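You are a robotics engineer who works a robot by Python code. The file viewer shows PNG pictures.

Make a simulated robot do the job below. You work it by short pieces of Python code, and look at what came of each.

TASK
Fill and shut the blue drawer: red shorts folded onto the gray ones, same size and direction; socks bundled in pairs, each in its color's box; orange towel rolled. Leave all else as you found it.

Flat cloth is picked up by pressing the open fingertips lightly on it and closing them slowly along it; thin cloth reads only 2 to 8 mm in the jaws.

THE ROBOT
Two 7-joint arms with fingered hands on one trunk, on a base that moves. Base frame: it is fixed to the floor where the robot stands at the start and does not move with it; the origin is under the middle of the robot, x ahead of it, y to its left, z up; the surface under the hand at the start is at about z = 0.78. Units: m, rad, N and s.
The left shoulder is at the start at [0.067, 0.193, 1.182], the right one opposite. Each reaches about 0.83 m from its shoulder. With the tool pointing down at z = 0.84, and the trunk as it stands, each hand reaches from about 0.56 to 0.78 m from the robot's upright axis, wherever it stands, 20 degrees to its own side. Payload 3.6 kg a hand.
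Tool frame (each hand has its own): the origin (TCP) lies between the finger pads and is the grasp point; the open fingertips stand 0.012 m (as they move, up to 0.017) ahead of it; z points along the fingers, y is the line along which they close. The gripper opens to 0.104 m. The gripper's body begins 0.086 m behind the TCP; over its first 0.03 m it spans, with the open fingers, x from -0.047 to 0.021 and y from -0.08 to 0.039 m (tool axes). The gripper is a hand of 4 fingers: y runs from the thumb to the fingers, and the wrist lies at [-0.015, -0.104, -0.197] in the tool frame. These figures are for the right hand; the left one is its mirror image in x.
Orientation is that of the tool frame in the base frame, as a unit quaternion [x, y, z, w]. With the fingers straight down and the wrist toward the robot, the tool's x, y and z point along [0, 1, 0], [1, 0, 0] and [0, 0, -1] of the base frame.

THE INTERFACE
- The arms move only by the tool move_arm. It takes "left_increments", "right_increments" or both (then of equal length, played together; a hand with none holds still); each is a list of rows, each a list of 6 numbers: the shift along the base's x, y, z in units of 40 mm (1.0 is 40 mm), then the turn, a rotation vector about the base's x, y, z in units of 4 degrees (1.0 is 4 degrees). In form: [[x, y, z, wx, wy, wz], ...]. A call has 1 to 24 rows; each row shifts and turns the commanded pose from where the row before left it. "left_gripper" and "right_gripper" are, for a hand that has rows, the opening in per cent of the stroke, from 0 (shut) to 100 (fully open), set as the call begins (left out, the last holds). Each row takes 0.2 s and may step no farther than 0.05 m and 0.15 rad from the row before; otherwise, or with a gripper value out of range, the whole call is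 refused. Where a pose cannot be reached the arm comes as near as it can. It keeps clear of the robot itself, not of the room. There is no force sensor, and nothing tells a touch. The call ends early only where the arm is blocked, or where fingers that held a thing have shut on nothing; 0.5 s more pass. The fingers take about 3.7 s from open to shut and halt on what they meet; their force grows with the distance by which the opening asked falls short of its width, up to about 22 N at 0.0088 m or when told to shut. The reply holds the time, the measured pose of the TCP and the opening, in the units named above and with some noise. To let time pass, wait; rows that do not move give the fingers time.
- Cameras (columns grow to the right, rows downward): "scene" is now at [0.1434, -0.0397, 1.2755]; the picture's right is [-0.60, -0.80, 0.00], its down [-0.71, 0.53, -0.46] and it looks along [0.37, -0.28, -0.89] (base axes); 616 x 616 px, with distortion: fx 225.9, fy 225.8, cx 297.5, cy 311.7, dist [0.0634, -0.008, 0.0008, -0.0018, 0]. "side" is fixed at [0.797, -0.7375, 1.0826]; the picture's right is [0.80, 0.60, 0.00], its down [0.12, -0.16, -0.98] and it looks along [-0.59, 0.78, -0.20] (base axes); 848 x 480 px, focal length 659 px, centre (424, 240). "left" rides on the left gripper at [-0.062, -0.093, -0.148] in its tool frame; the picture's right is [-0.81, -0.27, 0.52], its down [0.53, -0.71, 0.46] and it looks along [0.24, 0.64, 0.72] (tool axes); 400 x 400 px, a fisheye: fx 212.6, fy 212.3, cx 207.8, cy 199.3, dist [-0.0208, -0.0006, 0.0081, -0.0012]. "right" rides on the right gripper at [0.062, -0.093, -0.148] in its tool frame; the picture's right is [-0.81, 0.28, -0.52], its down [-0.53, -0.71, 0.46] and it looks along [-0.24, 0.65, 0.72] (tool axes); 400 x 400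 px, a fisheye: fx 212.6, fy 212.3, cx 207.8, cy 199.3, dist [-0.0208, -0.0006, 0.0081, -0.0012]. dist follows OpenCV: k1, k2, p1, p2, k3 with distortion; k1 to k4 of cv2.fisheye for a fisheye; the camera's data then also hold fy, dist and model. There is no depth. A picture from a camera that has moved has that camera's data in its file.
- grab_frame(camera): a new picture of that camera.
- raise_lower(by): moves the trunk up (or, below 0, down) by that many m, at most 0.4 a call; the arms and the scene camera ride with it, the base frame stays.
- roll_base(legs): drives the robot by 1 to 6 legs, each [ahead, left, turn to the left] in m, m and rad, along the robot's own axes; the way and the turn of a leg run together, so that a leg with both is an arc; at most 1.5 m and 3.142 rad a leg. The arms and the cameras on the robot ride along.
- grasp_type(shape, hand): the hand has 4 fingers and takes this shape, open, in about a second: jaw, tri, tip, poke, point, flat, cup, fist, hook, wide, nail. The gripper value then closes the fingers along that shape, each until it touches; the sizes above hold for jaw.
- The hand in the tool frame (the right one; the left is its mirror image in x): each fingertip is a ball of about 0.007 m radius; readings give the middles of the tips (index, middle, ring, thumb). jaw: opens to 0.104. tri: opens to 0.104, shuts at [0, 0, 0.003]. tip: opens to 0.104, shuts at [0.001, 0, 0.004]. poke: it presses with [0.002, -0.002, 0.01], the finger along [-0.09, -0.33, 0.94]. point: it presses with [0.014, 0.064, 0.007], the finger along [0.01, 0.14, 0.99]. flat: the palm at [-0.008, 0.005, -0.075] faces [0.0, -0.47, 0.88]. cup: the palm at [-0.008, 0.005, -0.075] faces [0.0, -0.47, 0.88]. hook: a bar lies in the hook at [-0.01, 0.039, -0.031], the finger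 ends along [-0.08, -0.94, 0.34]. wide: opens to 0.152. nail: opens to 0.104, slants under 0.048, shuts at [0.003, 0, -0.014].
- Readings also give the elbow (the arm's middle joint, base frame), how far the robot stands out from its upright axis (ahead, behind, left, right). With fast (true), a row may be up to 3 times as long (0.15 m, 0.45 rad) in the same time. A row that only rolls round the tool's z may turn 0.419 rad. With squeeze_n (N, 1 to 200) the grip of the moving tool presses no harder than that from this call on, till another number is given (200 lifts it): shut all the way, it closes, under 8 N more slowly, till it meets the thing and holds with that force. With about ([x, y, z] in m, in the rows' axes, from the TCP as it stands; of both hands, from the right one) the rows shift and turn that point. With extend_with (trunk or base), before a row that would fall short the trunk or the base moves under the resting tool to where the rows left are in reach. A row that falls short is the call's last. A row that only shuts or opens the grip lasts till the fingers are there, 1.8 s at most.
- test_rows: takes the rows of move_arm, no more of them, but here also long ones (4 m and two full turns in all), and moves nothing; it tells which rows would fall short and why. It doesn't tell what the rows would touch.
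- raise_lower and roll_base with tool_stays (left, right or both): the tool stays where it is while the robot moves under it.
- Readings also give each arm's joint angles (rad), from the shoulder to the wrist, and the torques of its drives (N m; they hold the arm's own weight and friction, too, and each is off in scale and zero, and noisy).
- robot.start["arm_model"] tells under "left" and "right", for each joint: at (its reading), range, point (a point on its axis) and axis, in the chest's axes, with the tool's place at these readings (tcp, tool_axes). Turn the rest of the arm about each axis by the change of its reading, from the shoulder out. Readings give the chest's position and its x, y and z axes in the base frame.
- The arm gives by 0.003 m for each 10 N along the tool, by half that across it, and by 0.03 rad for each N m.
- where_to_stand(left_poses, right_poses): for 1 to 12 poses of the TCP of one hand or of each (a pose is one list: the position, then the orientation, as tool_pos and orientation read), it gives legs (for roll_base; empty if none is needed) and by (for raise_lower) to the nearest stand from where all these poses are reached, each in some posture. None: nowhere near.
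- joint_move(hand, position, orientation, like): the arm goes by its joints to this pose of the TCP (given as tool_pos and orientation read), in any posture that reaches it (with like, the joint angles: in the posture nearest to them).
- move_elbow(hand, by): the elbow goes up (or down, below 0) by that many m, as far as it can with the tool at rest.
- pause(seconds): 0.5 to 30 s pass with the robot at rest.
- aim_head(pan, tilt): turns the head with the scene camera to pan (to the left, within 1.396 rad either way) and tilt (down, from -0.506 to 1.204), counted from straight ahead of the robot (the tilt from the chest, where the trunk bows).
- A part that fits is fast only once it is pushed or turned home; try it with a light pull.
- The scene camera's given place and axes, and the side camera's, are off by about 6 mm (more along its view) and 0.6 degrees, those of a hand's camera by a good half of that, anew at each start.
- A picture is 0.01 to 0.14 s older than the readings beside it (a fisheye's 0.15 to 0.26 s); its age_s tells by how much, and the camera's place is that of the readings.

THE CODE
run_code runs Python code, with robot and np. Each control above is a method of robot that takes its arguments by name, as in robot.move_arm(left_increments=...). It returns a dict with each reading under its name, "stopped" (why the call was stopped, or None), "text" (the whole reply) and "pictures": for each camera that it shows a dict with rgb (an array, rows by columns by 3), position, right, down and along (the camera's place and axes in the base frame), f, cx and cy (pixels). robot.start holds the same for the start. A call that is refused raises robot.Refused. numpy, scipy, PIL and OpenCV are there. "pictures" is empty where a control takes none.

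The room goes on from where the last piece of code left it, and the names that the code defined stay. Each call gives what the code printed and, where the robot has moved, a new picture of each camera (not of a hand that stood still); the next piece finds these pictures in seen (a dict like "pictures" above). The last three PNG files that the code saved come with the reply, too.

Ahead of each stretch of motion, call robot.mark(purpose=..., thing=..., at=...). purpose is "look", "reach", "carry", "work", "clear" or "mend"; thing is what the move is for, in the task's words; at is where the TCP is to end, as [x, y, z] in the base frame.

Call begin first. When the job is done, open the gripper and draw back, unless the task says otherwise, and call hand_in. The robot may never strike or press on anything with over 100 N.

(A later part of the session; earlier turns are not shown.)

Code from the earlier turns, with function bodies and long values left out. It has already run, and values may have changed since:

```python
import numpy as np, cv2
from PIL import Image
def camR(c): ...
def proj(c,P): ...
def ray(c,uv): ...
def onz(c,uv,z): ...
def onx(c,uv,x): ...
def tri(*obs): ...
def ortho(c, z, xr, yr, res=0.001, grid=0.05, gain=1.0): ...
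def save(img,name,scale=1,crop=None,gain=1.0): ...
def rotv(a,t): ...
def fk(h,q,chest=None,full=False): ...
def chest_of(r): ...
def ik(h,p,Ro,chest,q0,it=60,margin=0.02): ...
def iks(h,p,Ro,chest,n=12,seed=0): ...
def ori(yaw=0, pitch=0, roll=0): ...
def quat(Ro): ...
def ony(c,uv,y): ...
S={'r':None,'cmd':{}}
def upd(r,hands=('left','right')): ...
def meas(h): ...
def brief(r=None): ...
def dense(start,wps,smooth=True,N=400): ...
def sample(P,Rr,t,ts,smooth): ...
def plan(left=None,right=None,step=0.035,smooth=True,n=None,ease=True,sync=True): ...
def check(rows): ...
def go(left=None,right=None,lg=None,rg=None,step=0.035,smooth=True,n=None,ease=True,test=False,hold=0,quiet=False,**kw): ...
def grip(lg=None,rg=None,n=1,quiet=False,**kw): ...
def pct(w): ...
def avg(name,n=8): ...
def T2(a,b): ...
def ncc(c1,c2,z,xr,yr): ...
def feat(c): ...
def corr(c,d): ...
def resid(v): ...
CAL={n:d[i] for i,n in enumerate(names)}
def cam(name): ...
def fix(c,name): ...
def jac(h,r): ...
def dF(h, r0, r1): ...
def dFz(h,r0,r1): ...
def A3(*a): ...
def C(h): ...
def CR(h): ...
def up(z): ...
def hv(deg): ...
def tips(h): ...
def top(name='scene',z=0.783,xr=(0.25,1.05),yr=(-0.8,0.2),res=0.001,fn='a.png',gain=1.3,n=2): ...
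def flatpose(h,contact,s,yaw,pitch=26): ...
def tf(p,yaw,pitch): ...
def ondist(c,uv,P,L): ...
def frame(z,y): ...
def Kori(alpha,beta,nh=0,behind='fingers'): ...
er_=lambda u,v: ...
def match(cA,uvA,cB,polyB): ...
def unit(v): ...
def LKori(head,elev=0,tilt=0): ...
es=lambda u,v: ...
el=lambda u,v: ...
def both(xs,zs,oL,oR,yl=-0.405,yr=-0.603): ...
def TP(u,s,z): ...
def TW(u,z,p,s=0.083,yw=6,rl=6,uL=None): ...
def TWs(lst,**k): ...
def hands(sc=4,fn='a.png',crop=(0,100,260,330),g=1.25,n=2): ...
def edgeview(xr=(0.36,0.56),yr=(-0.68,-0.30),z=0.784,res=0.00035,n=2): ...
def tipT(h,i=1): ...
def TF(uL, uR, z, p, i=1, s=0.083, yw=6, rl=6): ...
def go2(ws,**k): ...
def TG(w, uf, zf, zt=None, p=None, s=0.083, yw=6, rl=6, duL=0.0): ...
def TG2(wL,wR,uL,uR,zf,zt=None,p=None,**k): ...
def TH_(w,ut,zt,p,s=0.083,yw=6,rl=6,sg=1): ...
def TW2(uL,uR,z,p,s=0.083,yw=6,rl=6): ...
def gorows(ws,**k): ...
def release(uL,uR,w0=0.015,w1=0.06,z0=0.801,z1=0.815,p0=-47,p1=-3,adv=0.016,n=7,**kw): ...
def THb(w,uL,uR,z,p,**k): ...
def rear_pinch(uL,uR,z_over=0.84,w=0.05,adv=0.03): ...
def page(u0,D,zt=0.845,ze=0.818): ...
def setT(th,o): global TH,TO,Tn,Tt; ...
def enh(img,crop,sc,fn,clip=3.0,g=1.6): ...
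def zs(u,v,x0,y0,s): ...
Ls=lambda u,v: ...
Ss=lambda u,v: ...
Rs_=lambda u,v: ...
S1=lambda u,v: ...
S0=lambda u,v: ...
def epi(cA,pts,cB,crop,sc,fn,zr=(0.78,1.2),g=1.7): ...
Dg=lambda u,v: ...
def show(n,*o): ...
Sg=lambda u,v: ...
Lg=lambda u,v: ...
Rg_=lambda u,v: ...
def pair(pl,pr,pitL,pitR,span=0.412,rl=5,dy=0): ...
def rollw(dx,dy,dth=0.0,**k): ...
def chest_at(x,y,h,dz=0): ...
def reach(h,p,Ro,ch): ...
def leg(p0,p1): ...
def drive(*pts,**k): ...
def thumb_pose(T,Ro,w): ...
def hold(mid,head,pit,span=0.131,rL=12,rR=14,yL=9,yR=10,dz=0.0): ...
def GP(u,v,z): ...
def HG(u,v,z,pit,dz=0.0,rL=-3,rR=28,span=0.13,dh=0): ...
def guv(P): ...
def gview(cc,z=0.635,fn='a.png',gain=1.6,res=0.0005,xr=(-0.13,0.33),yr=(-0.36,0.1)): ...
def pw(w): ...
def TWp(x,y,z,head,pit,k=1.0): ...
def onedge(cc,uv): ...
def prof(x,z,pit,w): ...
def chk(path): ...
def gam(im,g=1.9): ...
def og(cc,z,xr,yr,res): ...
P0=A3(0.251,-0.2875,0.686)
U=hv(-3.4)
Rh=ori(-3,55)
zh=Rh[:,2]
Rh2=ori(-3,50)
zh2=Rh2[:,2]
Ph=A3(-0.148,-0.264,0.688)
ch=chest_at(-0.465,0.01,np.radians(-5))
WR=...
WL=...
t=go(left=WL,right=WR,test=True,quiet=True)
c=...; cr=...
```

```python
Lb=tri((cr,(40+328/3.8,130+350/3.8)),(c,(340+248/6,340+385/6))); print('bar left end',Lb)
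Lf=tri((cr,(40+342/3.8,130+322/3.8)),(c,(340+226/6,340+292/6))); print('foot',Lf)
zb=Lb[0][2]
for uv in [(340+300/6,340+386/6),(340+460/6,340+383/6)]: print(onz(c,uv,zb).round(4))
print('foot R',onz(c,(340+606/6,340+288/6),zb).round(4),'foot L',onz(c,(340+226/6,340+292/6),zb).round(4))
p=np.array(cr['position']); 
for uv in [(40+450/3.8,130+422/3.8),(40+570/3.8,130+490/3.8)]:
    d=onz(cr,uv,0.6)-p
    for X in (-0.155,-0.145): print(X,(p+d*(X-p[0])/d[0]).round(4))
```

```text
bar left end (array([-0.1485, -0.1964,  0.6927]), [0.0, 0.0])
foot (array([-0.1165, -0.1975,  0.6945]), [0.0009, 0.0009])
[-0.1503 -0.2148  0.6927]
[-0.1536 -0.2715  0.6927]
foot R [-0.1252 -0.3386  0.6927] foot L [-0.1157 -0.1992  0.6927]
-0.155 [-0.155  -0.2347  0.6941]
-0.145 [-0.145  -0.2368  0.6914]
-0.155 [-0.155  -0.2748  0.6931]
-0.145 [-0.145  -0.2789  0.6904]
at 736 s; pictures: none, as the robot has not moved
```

```python
Pg=A3(-0.147,-0.262,0.6885)
Rh3=ori(-3,46)
t=go(right=[(Pg,Rh2),(Pg+U*0.2,Rh2),(Pg+U*0.41,Rh3)],test=True,quiet=True)
if 'every row' in t['text']:
    r=go(right=[(Pg,Rh2)],step=0.016,rg=pw(0.031),quiet=True); brief(r)
    robot.mark(purpose='work',thing='blue drawer',at=list(Pg+U*0.395))
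    r=robot.move_arm(right_increments=[[0]*6],right_gripper=0,squeeze_n=18); S['r']=r; brief(r); print(r['right_fingertips'])
    r=go(right=[(Pg+U*0.2,Rh2),(Pg+U*0.37,Rh3)],step=0.024,quiet=True); brief(r)
    cr=avg('right',6); c=avg('scene',6)
    enh(cr,(0,60,330,390),3,'a.png',clip=2,g=1.6); enh(c,(210,220,550,320),3.5,'b.png',clip=2,g=1.6)
else: print(t['text'])
```

```text
rows 14 every row is in reach
right fingertips at the last pose, as now bent (base frame): [[0.283, -0.281, 0.704], [0.283, -0.298, 0.704], [0.279, -0.315, 0.708], [0.246, -0.285, 0.667]]
t=737.7 stopped=None base=[-0.4548, 0.0073, -0.083] chest=[-0.3951, 0.0046, 1.1179]
   left [0.0902, 0.1497, 0.8506] [0.723, 0.673, 0.061, 0.146] w 0.0883 q [1.693, 1.134, -1.447, 2.243, 0.339, -1.08, 1.459] tq [10.56, 2.98, 6.88, 2.41, -0.83, 0.22, 0.2]
   right [-0.1472, -0.2618, 0.6888] [0.657, 0.624, 0.291, 0.306] w 0.0317 q [0.616, 1.127, -1.518, 1.97, -1.496, -1.426, 2.293] tq [2.62, 6.04, 2.04, 3.53, -0.57, -0.65, 0.08]
t=739.4 stopped=None base=[-0.4548, 0.0073, -0.083] chest=[-0.395, 0.0046, 1.1179]
   left [0.0903, 0.1498, 0.8505] [0.723, 0.673, 0.061, 0.146] w 0.0883 q [1.693, 1.134, -1.447, 2.243, 0.339, -1.08, 1.459] tq [10.69, 2.98, 6.99, 2.57, -0.83, 0.2, 0.22]
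   right [-0.146, -0.2621, 0.6895] [0.657, 0.624, 0.291, 0.307] w 0.0 q [0.618, 1.129, -1.517, 1.972, -1.494, -1.424, 2.293] tq [-0.42, 6.17, -0.65, 3.04, -0.22, -0.11, -0.02]
[[0.007, 0.0077, 0.0048], [-0.011, 0.003, 0.0035], [-0.0268, 0.0058, 0.0001], [0.0003, -0.0078, 0.003]]
  off right [-0.0006 -0.0016 -0.0037]
t=743.2 stopped=None base=[-0.4548, 0.0073, -0.083] chest=[-0.3944, 0.004, 1.1176]
   left [0.0907, 0.1492, 0.8503] [0.723, 0.672, 0.062, 0.146] w 0.0883 q [1.695, 1.134, -1.445, 2.244, 0.339, -1.08, 1.457] tq [10.75, 3.65, 7.16, 2.55, -0.83, 0.24, 0.17]
   right [0.2217, -0.2855, 0.6848] [0.668, 0.633, 0.269, 0.285] w 0.0 q [1.285, 0.607, -1.307, 1.052, -1.189, -0.6, 2.407] tq [23.06, 1.49, 8.42, 4.3, -1.04, -1.83, 0.27]
at 743 s; pictures: scene, right, side, a.png, b.png
```

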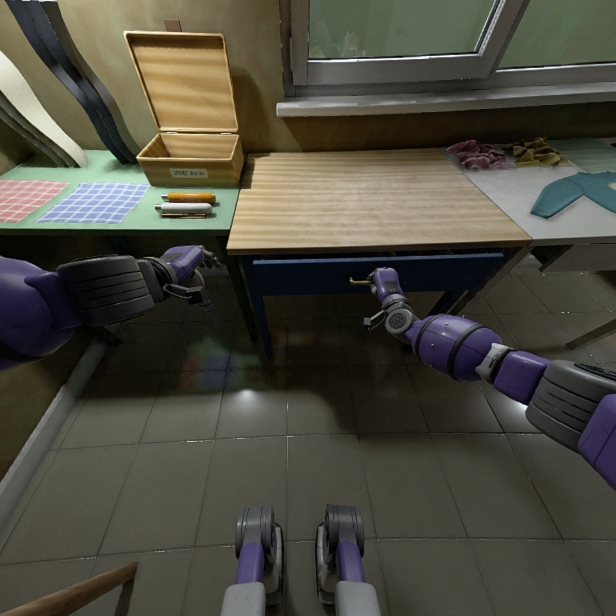

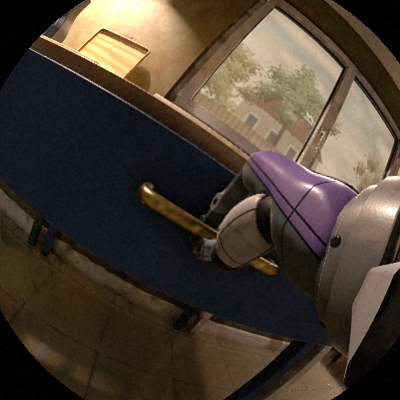

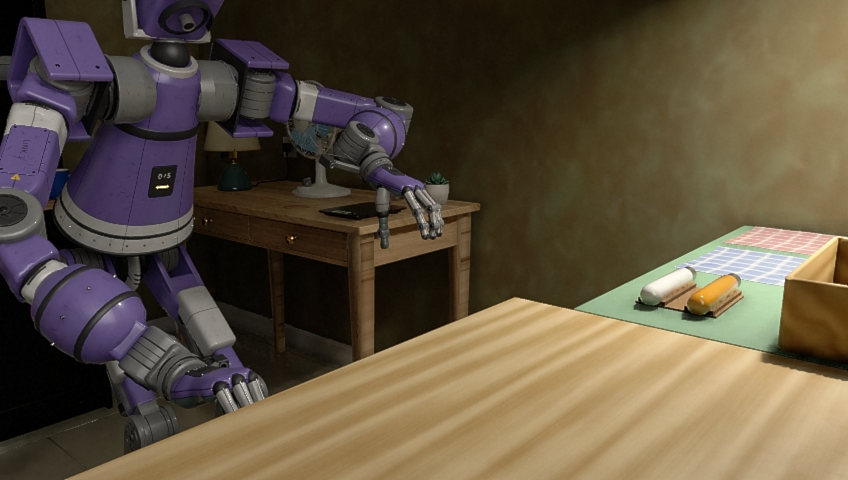

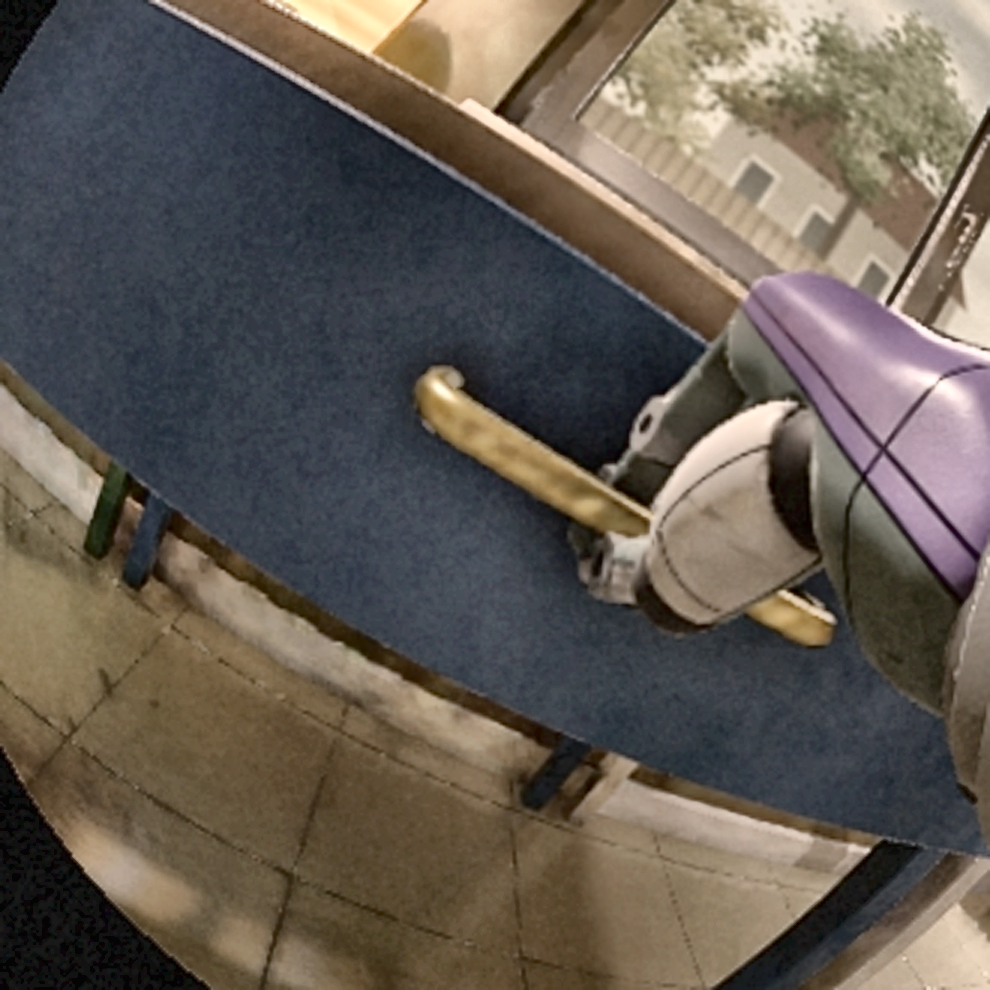

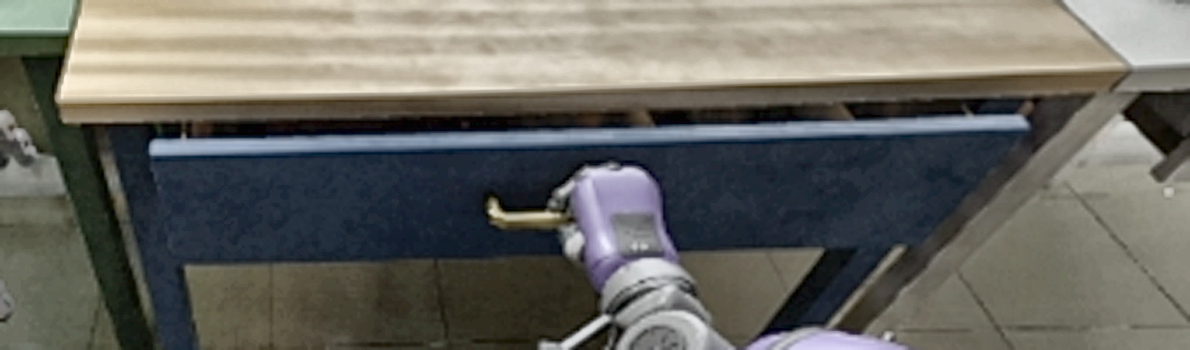

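```python
cl=avg('left',10)
enh(cl,(180,110,380,310),5,'a.png',clip=3,g=1.9)
for uv in [(210+153/3.5,220+143/3.5),(210+153/3.5,220+157/3.5),(210+1026/3.5,220+128/3.5)]: print(onz(c,uv,0.752).round(4))
print(tips('right'))
```

```text
[0.2783 0.0776 0.752 ]
[0.2602 0.0773 0.752 ]
[ 0.2167 -0.657   0.752 ]
[[ 0.2235 -0.2776  0.6821]
 [ 0.2219 -0.2975  0.6827]
 [ 0.2202 -0.3123  0.686 ]
 [ 0.2177 -0.2852  0.6779]]
at 743 s; pictures: a.png
```

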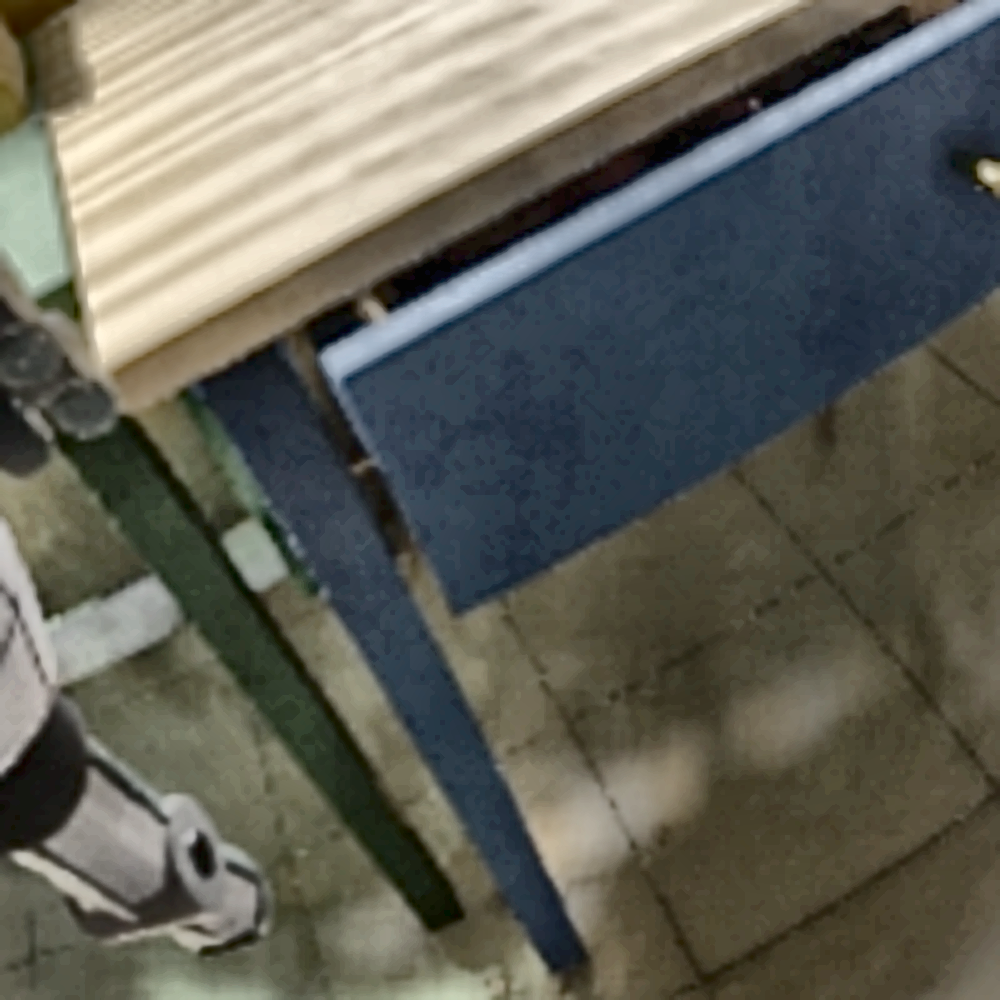

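```python
Pc=S['cmd']['right'][0]+A3(0,-0.001,-0.003)
def lag(): 
    r=S['r']; return float((S['cmd']['right'][0]-np.array(r['right_tool_pos']))@U)
r=go(right=[(Pc+U*0.037,Rh3)],step=0.011,quiet=True); brief(r); print('lag',round(lag(),4))
cl=avg('left',6); c=avg('scene',6)
enh(cl,(180,110,380,310),5,'a.png',clip=3,g=1.9); enh(c,(210,220,550,320),3.5,'b.png',clip=2,g=1.6)
```

```text
t=744.5 stopped=None base=[-0.4548, 0.0073, -0.083] chest=[-0.3947, 0.0044, 1.1177]
   left [0.0904, 0.1496, 0.8503] [0.723, 0.673, 0.061, 0.146] w 0.0883 q [1.693, 1.134, -1.447, 2.243, 0.339, -1.08, 1.457] tq [10.52, 3.23, 6.9, 2.65, -0.8, 0.23, 0.18]
   right [0.2586, -0.2879, 0.6839] [0.667, 0.633, 0.27, 0.284] w 0.0 q [1.367, 0.475, -1.333, 0.777, -1.349, -0.531, 2.618] tq [22.59, 1.94, 6.61, 2.8, -0.35, -1.92, 0.1]
lag 0.0006
at 744 s; pictures: scene, right, side, a.png, b.png
```

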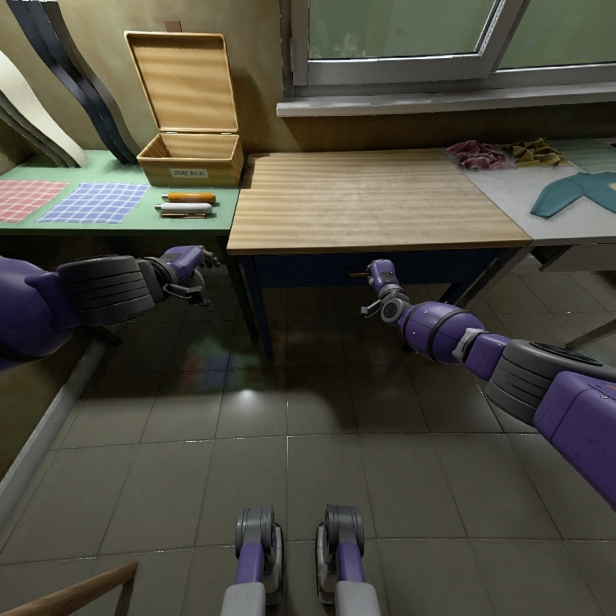

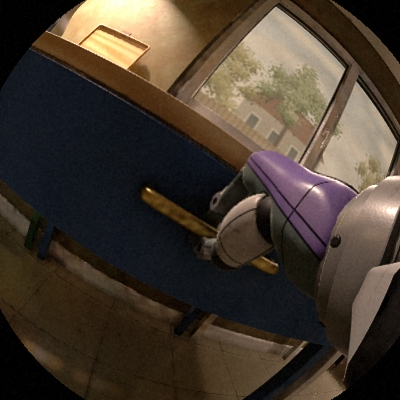

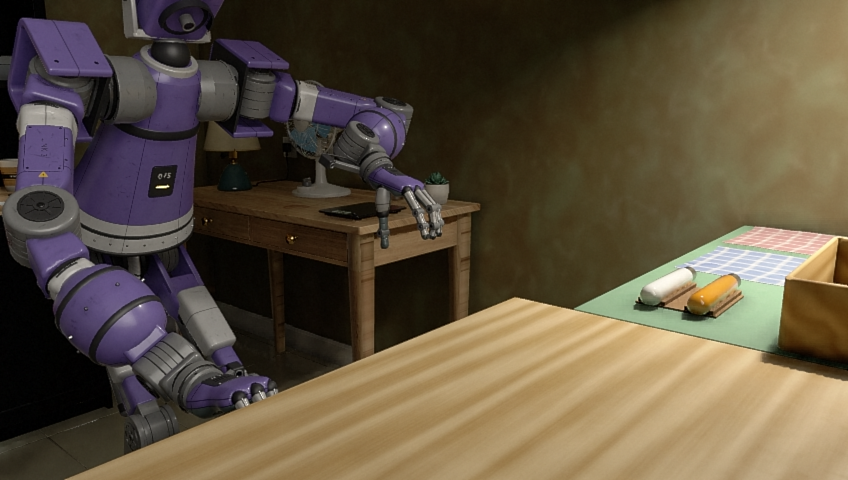

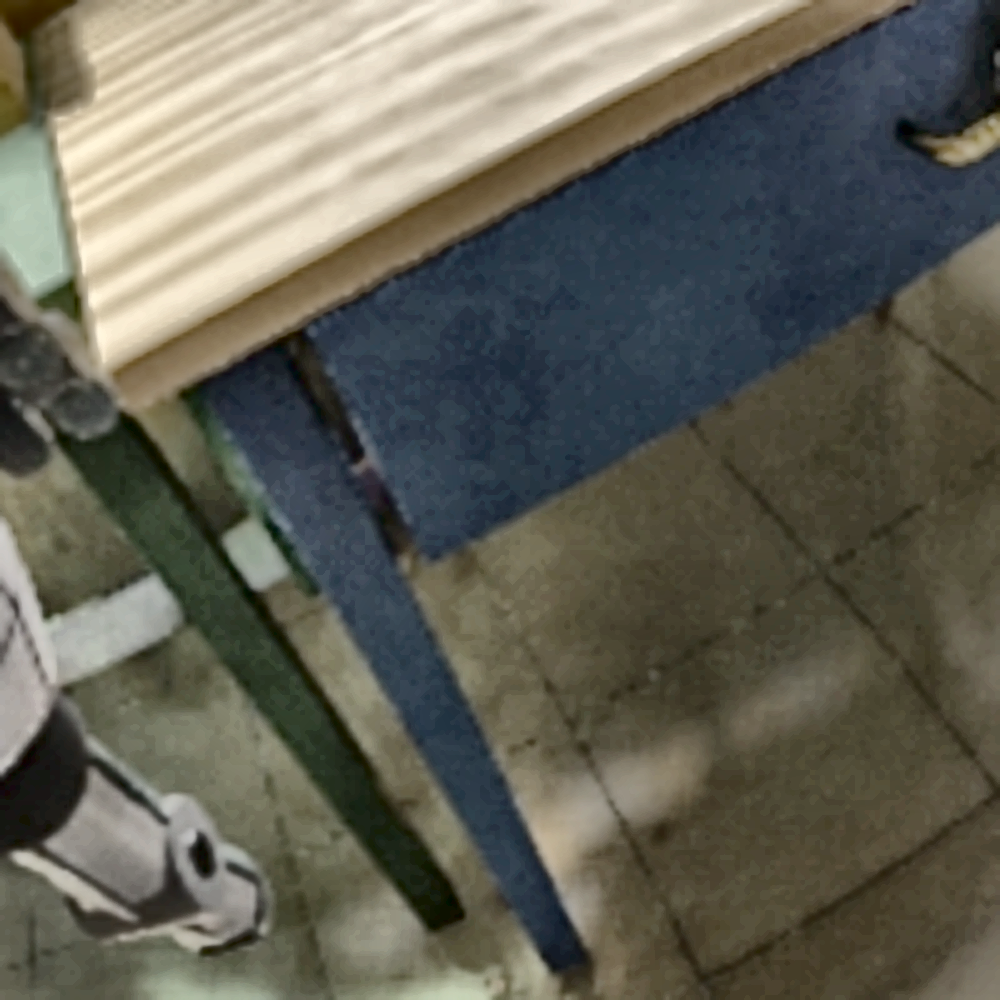

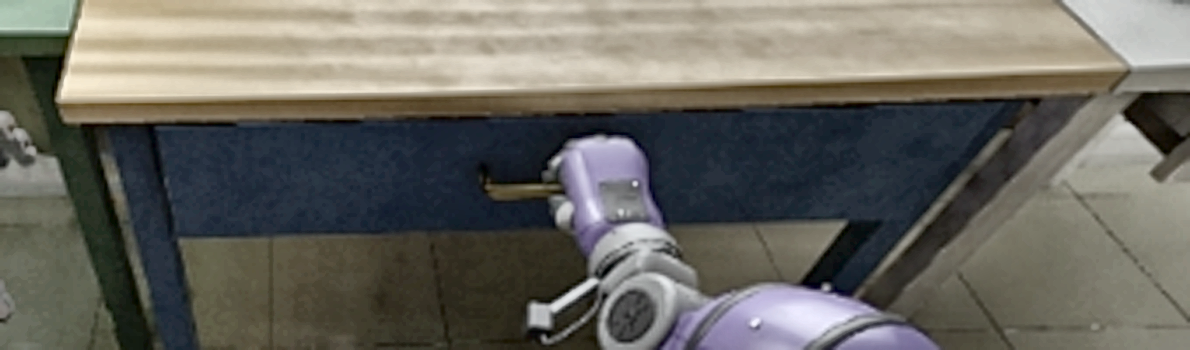

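```python
def corner_patch(): 
    cc=avg('left',5); return cv2.resize(cc['rgb'][205:235,255:300].astype(np.float32),None,fx=8,fy=8,interpolation=cv2.INTER_CUBIC)
def edge_row(P):
    b=(P[...,2]-P[...,0])[:,130:260]; b=cv2.GaussianBlur(b,(0,0),3); return float(np.mean(np.argmin(np.diff(b,axis=0),axis=0)))/8
e0=edge_row(corner_patch()); print(e0)
for k in (0.042,0.047,0.052):
    t=go(right=[(Pc+U*k,Rh3)],test=True,quiet=True,n=1)
    if 'every row' not in t['text']: print(t['text'][:200]); break
    r=go(right=[(Pc+U*k,Rh3)],n=1,quiet=True); e=edge_row(corner_patch())
    print(k,'lag',round(lag(),4),'edge',round(e-e0,2),r['right_joint torques'],r['right_fingertips'])
    if lag()>0.0022: break
cl=avg('left',6); enh(cl,(180,110,380,310),5,'a.png',clip=3,g=1.9)
```

```text
10.636538461538462
rows 1 every row is in reach
right fingertips at the last pose, as now bent (base frame): [[0.269, -0.283, 0.684], [0.265, -0.299, 0.683], [0.263, -0.315, 0.687], [0.262, -0.289, 0.68]]
0.042 lag 0.0012 edge -1.12 [24.7, 1.6, 6.76, 2.72, -0.39, -2.24, 0.13] [[0.0046, 0.001, 0.0034], [-0.012, -0.0009, 0.0021], [-0.0268, 0.0008, -0.0008], [-0.0014, -0.0062, 0.0019]]
rows 1 every row is in reach
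right fingertips at the last pose, as now bent (base frame): [[0.273, -0.283, 0.683], [0.27, -0.299, 0.683], [0.268, -0.315, 0.687], [0.267, -0.289, 0.68]]
  off right [-0.0026 -0.0003 -0.0032]
0.047 lag 0.0025 edge -1.17 [27.48, 1.53, 7.38, 2.13, -0.45, -3.02, 0.2] [[0.005, 0.0011, 0.0026], [-0.012, -0.0009, 0.0021], [-0.0268, 0.0008, -0.0008], [-0.0004, -0.0073, 0.0024]]
at 746 s; pictures: scene, right, side, a.png
```

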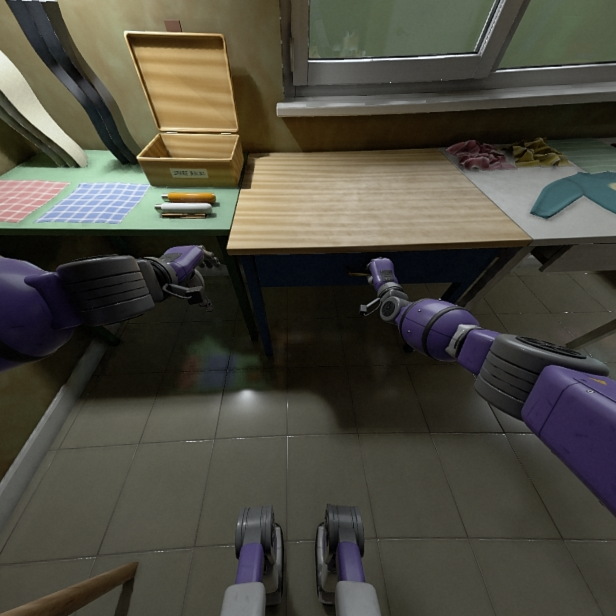

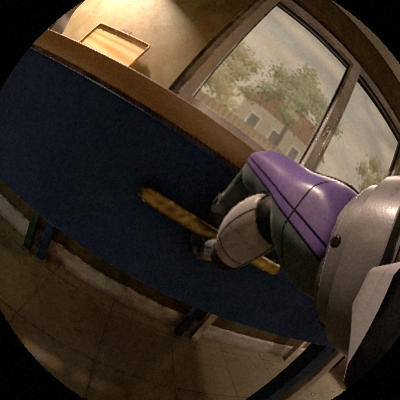

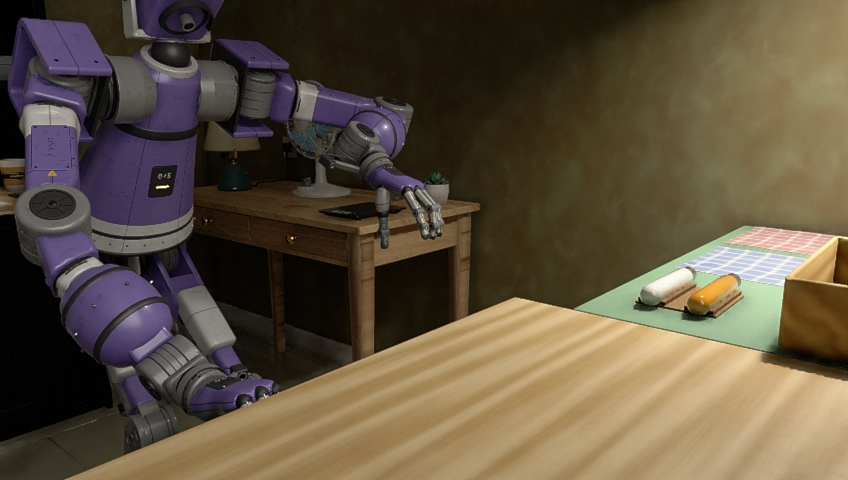

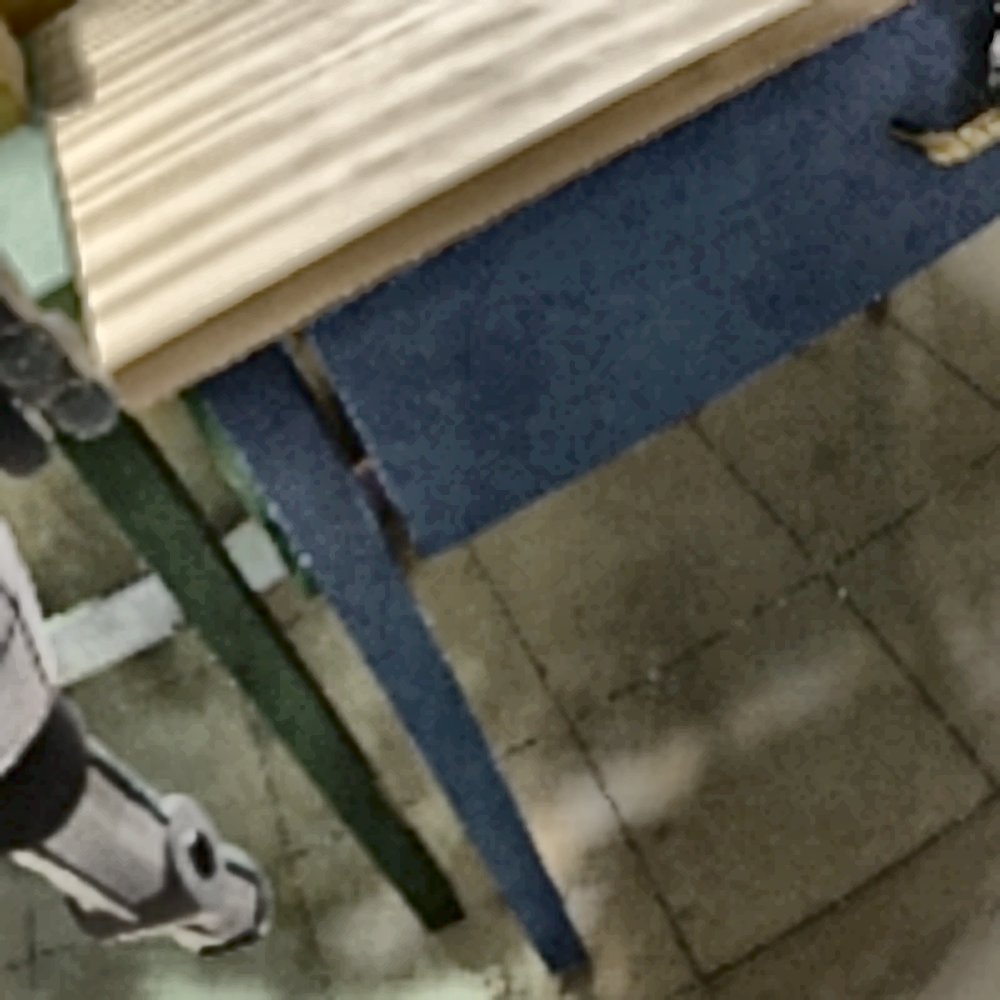

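```python
robot.mark(purpose='clear',thing='blue drawer handle',at=[0.09,-0.26,0.84])
p1=A3(0.2535,-0.2875,0.6875); z3=Rh3[:,2]
r=go(right=[(p1,Rh3)],n=4,rg=pw(0.032),quiet=True); brief(r); print(r['right_fingertips'])
if r['right_width']>0.026:
    WR=[(p1-z3*0.045,Rh3)]
    r=go(right=WR,step=0.015,quiet=True)
    r=go(right=[(A3(0.15,-0.275,0.79),ori(-2,34,2)),(A3(0.08,-0.26,0.845),ori(0,20,5))],rg=pw(0.1),step=0.03,quiet=True); brief(r)
print('edge',round(edge_row(corner_patch())-e0,2))
cl=avg('left',6); c=avg('scene',6); cr=avg('right',6)
enh(cl,(180,110,380,310),5,'a.png',clip=3,g=1.9); save(c['rgb'],'b.png',scale=1.7,gain=1.4); save(cr['rgb'],'c.png',scale=2.2,gain=1.4)
```

```text
t=747.2 stopped=None base=[-0.4549, 0.0073, -0.083] chest=[-0.3954, 0.0044, 1.1177]
   left [0.0899, 0.1496, 0.8505] [0.723, 0.673, 0.061, 0.146] w 0.0883 q [1.693, 1.134, -1.445, 2.243, 0.339, -1.08, 1.457] tq [10.92, 2.97, 7.14, 2.54, -0.81, 0.15, 0.2]
   right [0.252, -0.2879, 0.6866] [0.669, 0.631, 0.27, 0.285] w 0.0342 q [1.344, 0.504, -1.309, 0.843, -1.306, -0.538, 2.552] tq [22.13, 2.13, 6.87, 2.7, -0.51, -1.76, 0.06]
[[0.0058, 0.0228, 0.0034], [-0.0102, 0.0229, 0.0036], [-0.0277, 0.0244, -0.0002], [0.0002, -0.0234, 0.0025]]
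t=750.6 stopped=None base=[-0.4548, 0.0073, -0.083] chest=[-0.395, 0.0045, 1.1178]
   left [0.0902, 0.1497, 0.8505] [0.723, 0.673, 0.061, 0.146] w 0.0883 q [1.693, 1.134, -1.447, 2.243, 0.339, -1.08, 1.459] tq [10.56, 2.93, 6.83, 2.59, -0.81, 0.19, 0.18]
   right [0.0807, -0.2608, 0.8452] [0.7, 0.692, 0.151, 0.092] w 0.097 q [1.695, 1.208, -1.461, 2.117, 0.342, -0.822, 1.344] tq [11.97, 2.81, 7.77, 1.18, -0.42, 0.43, -0.01]
edge -1.03
at 751 s; pictures: scene, right, side, a.png, b.png, c.png
```

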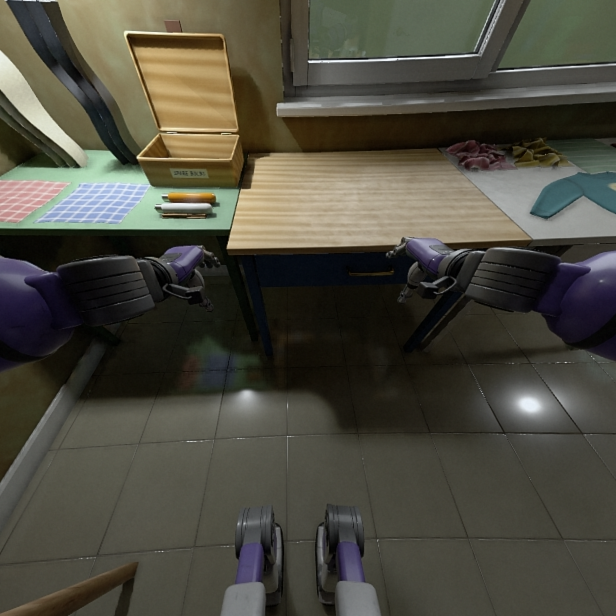

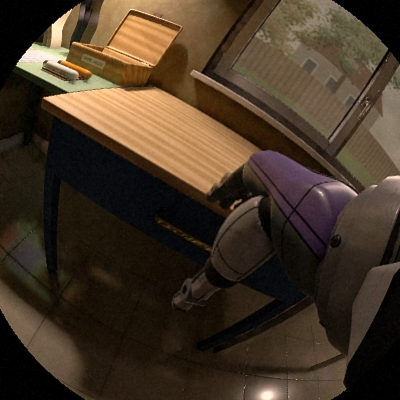

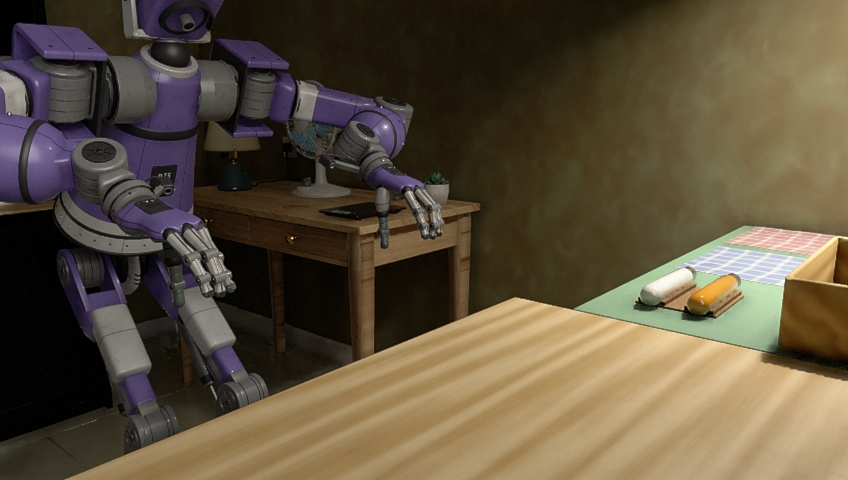

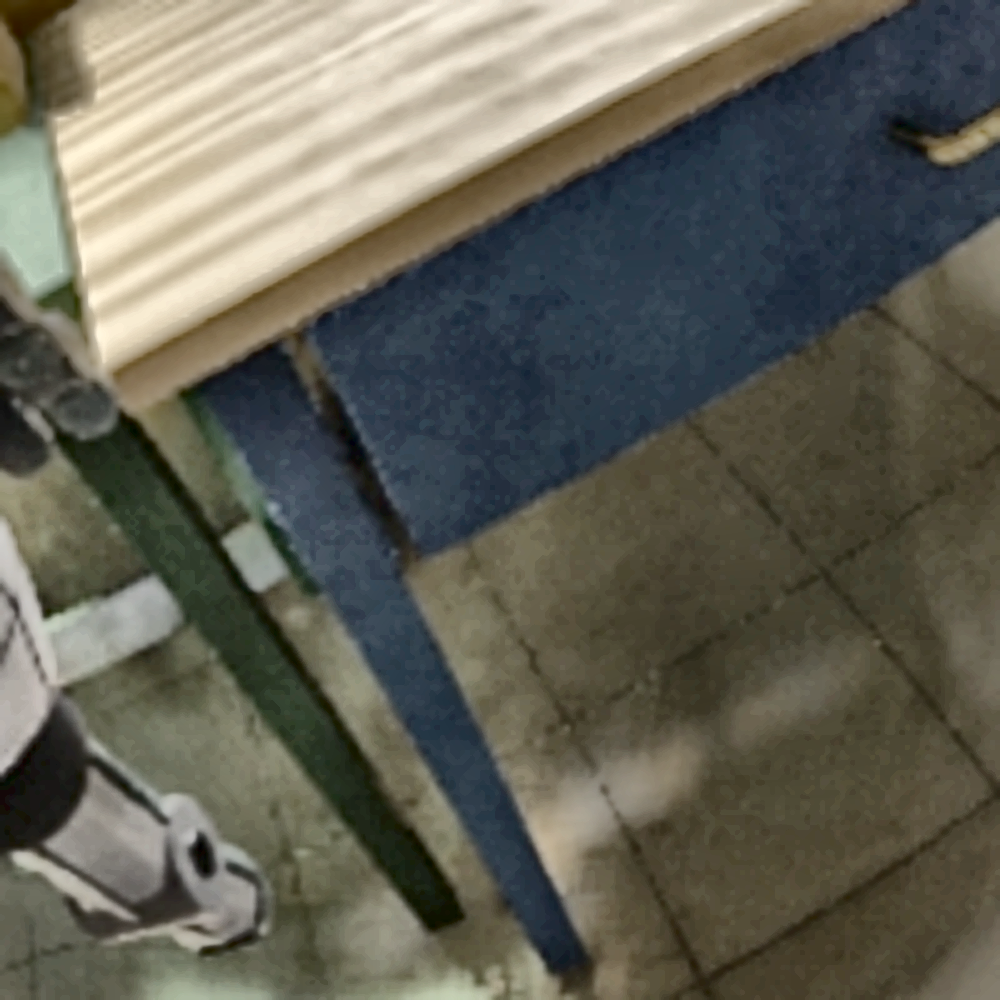

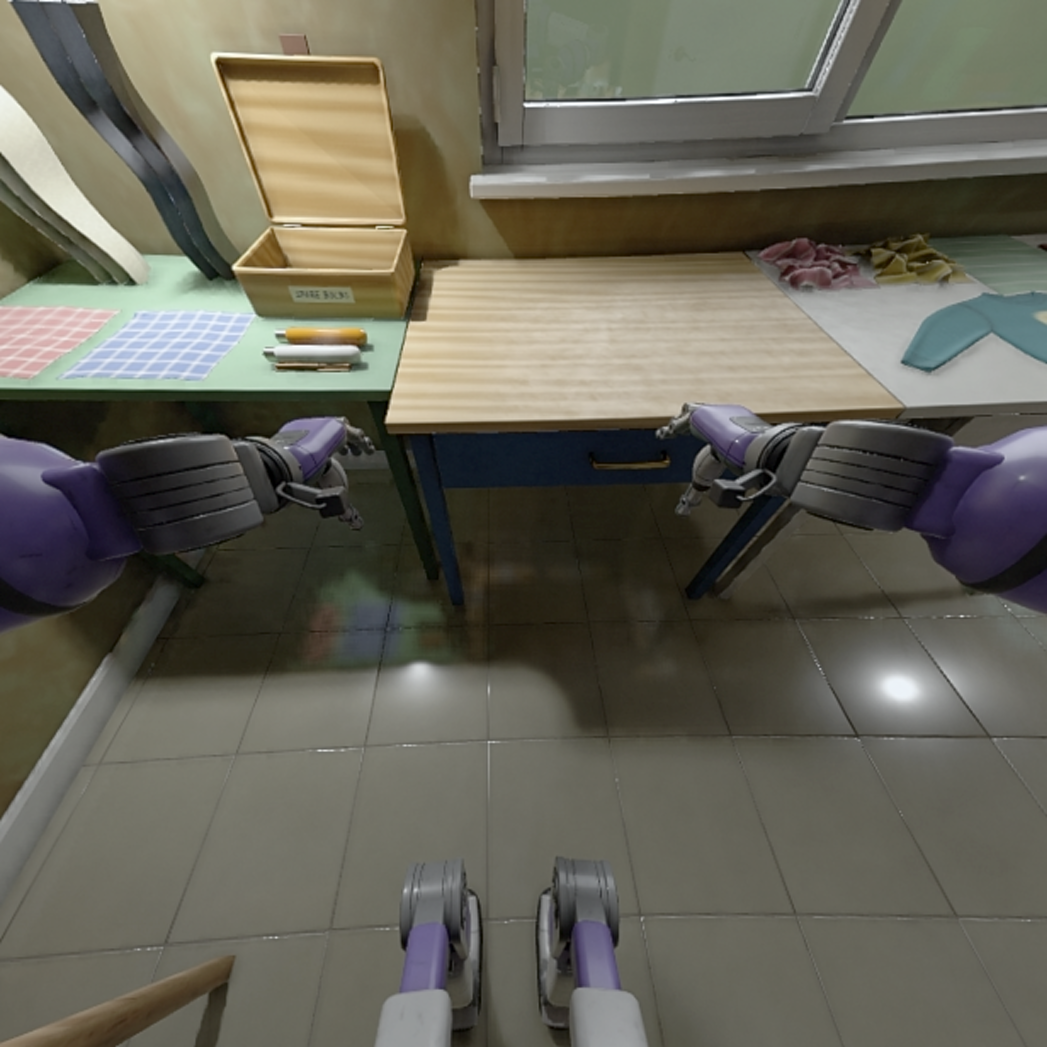

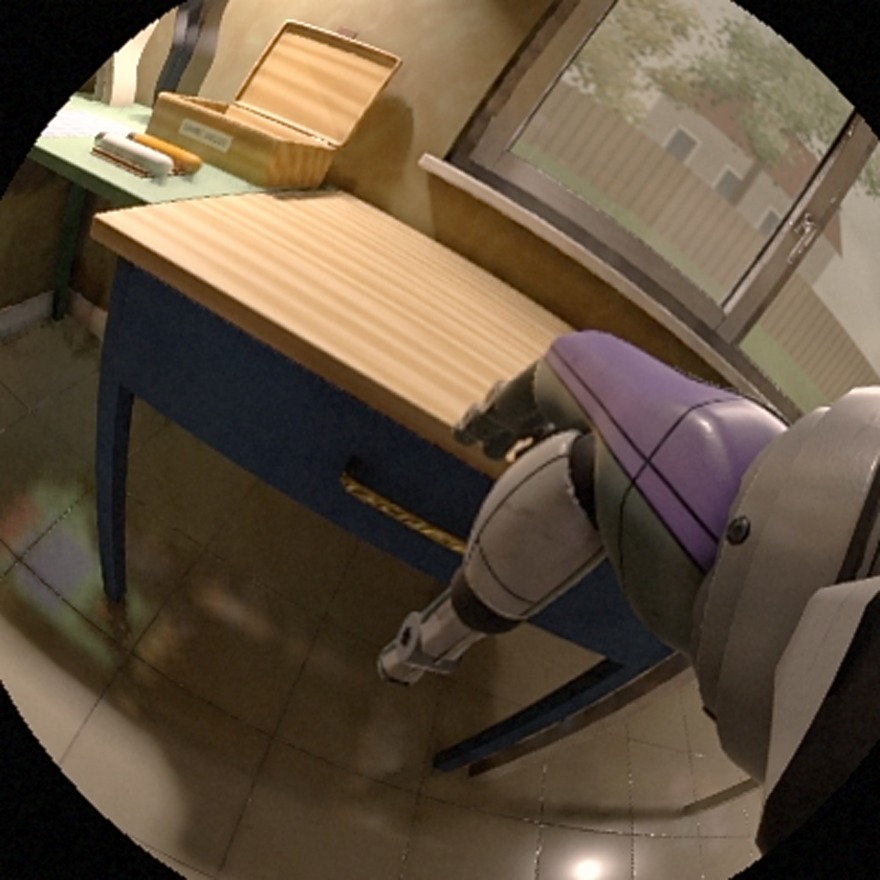

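```python
st=robot.start['pictures']; s=avg('side',4)
Image.fromarray(np.vstack([st['side']['rgb'],s['rgb']])).save('a.png')
c0=corr(st['scene'],CAL['scene'])
A=ortho(c0,0.783,(0.15,1.05),(-1.5,0.6),0.002,grid=0.1,gain=1.3); B=ortho(c,0.783,(0.15,1.05),(-1.5,0.6),0.002,grid=0.1,gain=1.3)
Image.fromarray(np.vstack([A,B])).save('b.png')
save(st['scene']['rgb'],'c.png',scale=1.6,gain=1.3)
```

```text
at 751 s; pictures: a.png, b.png, c.png
```

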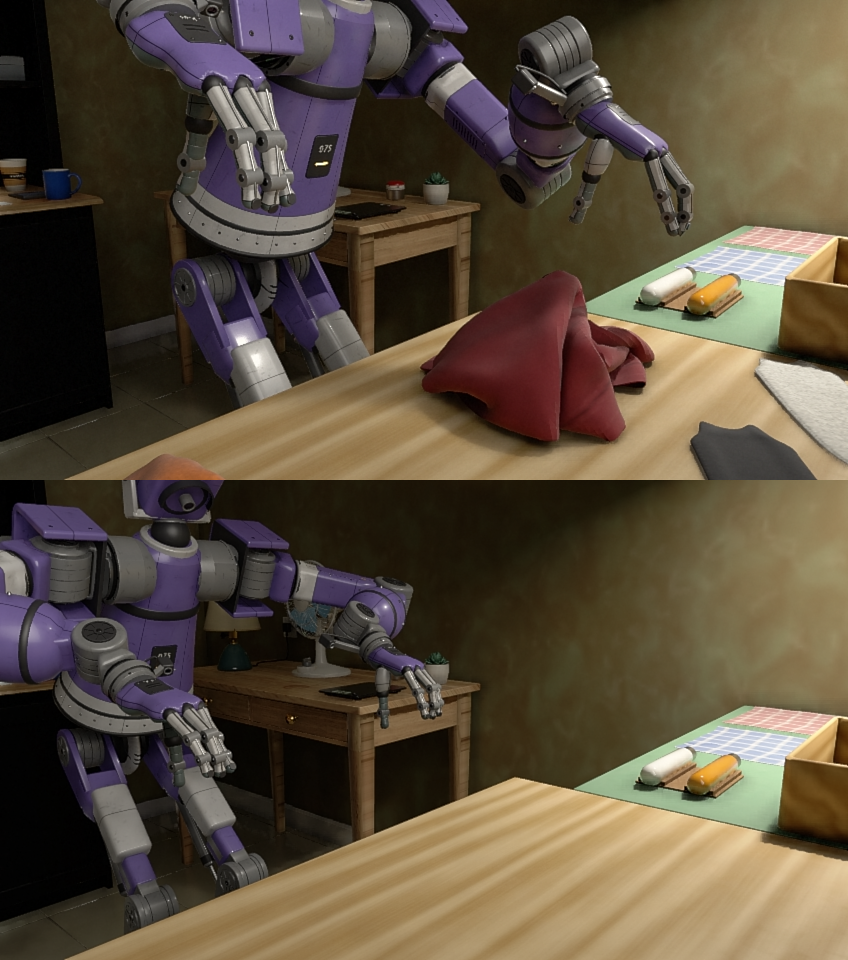

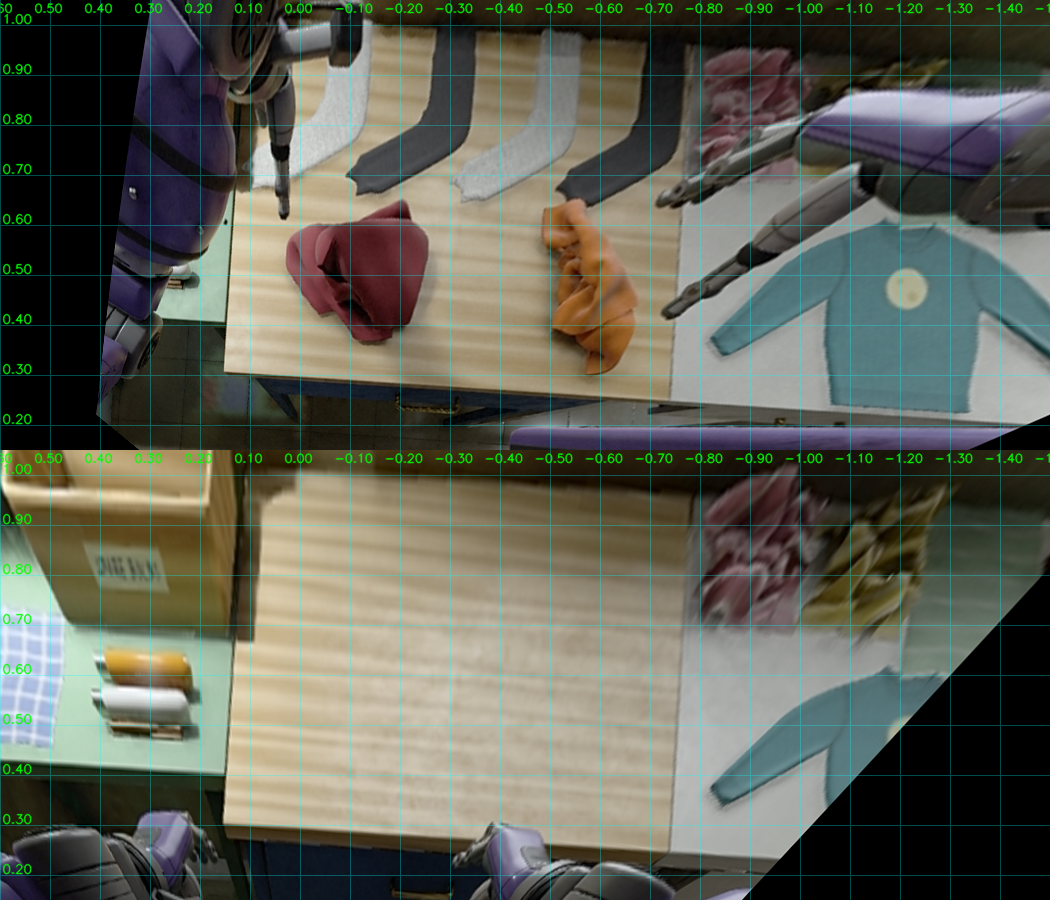

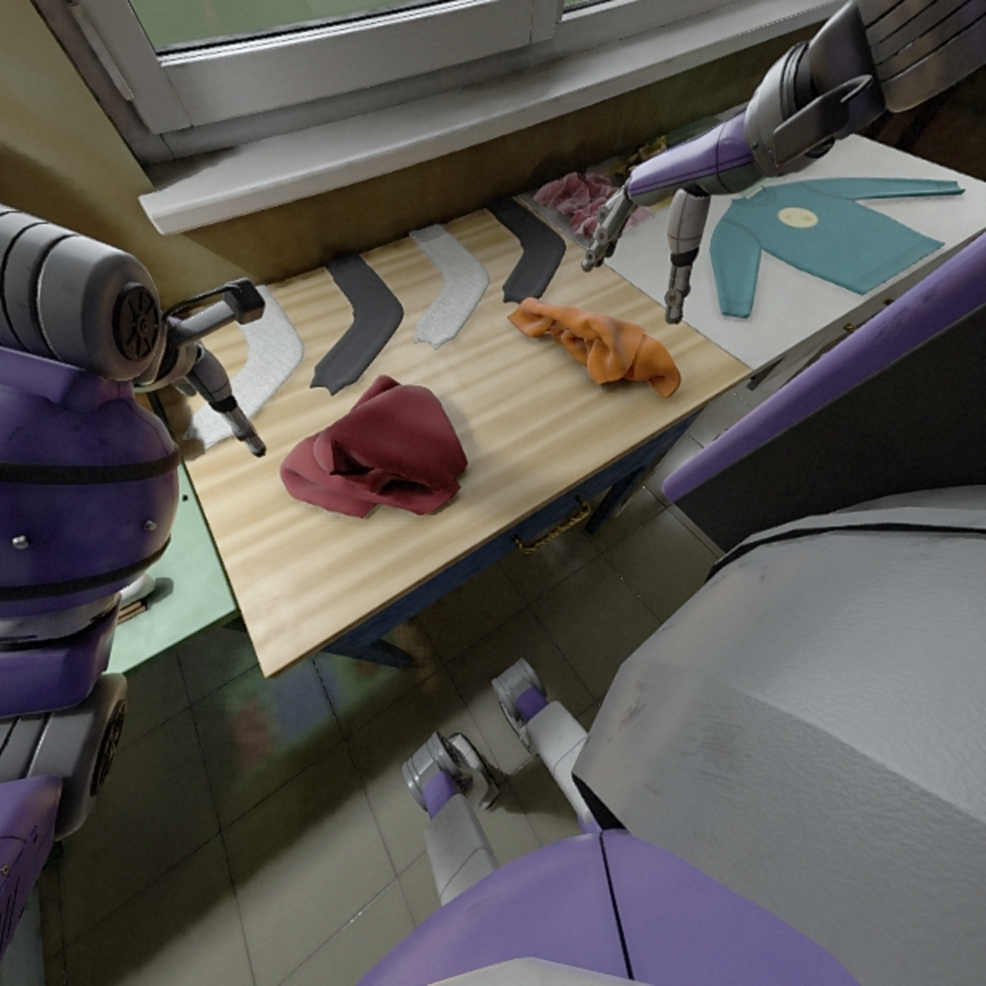

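Request:
hand_in()

```text
Handed in.
```

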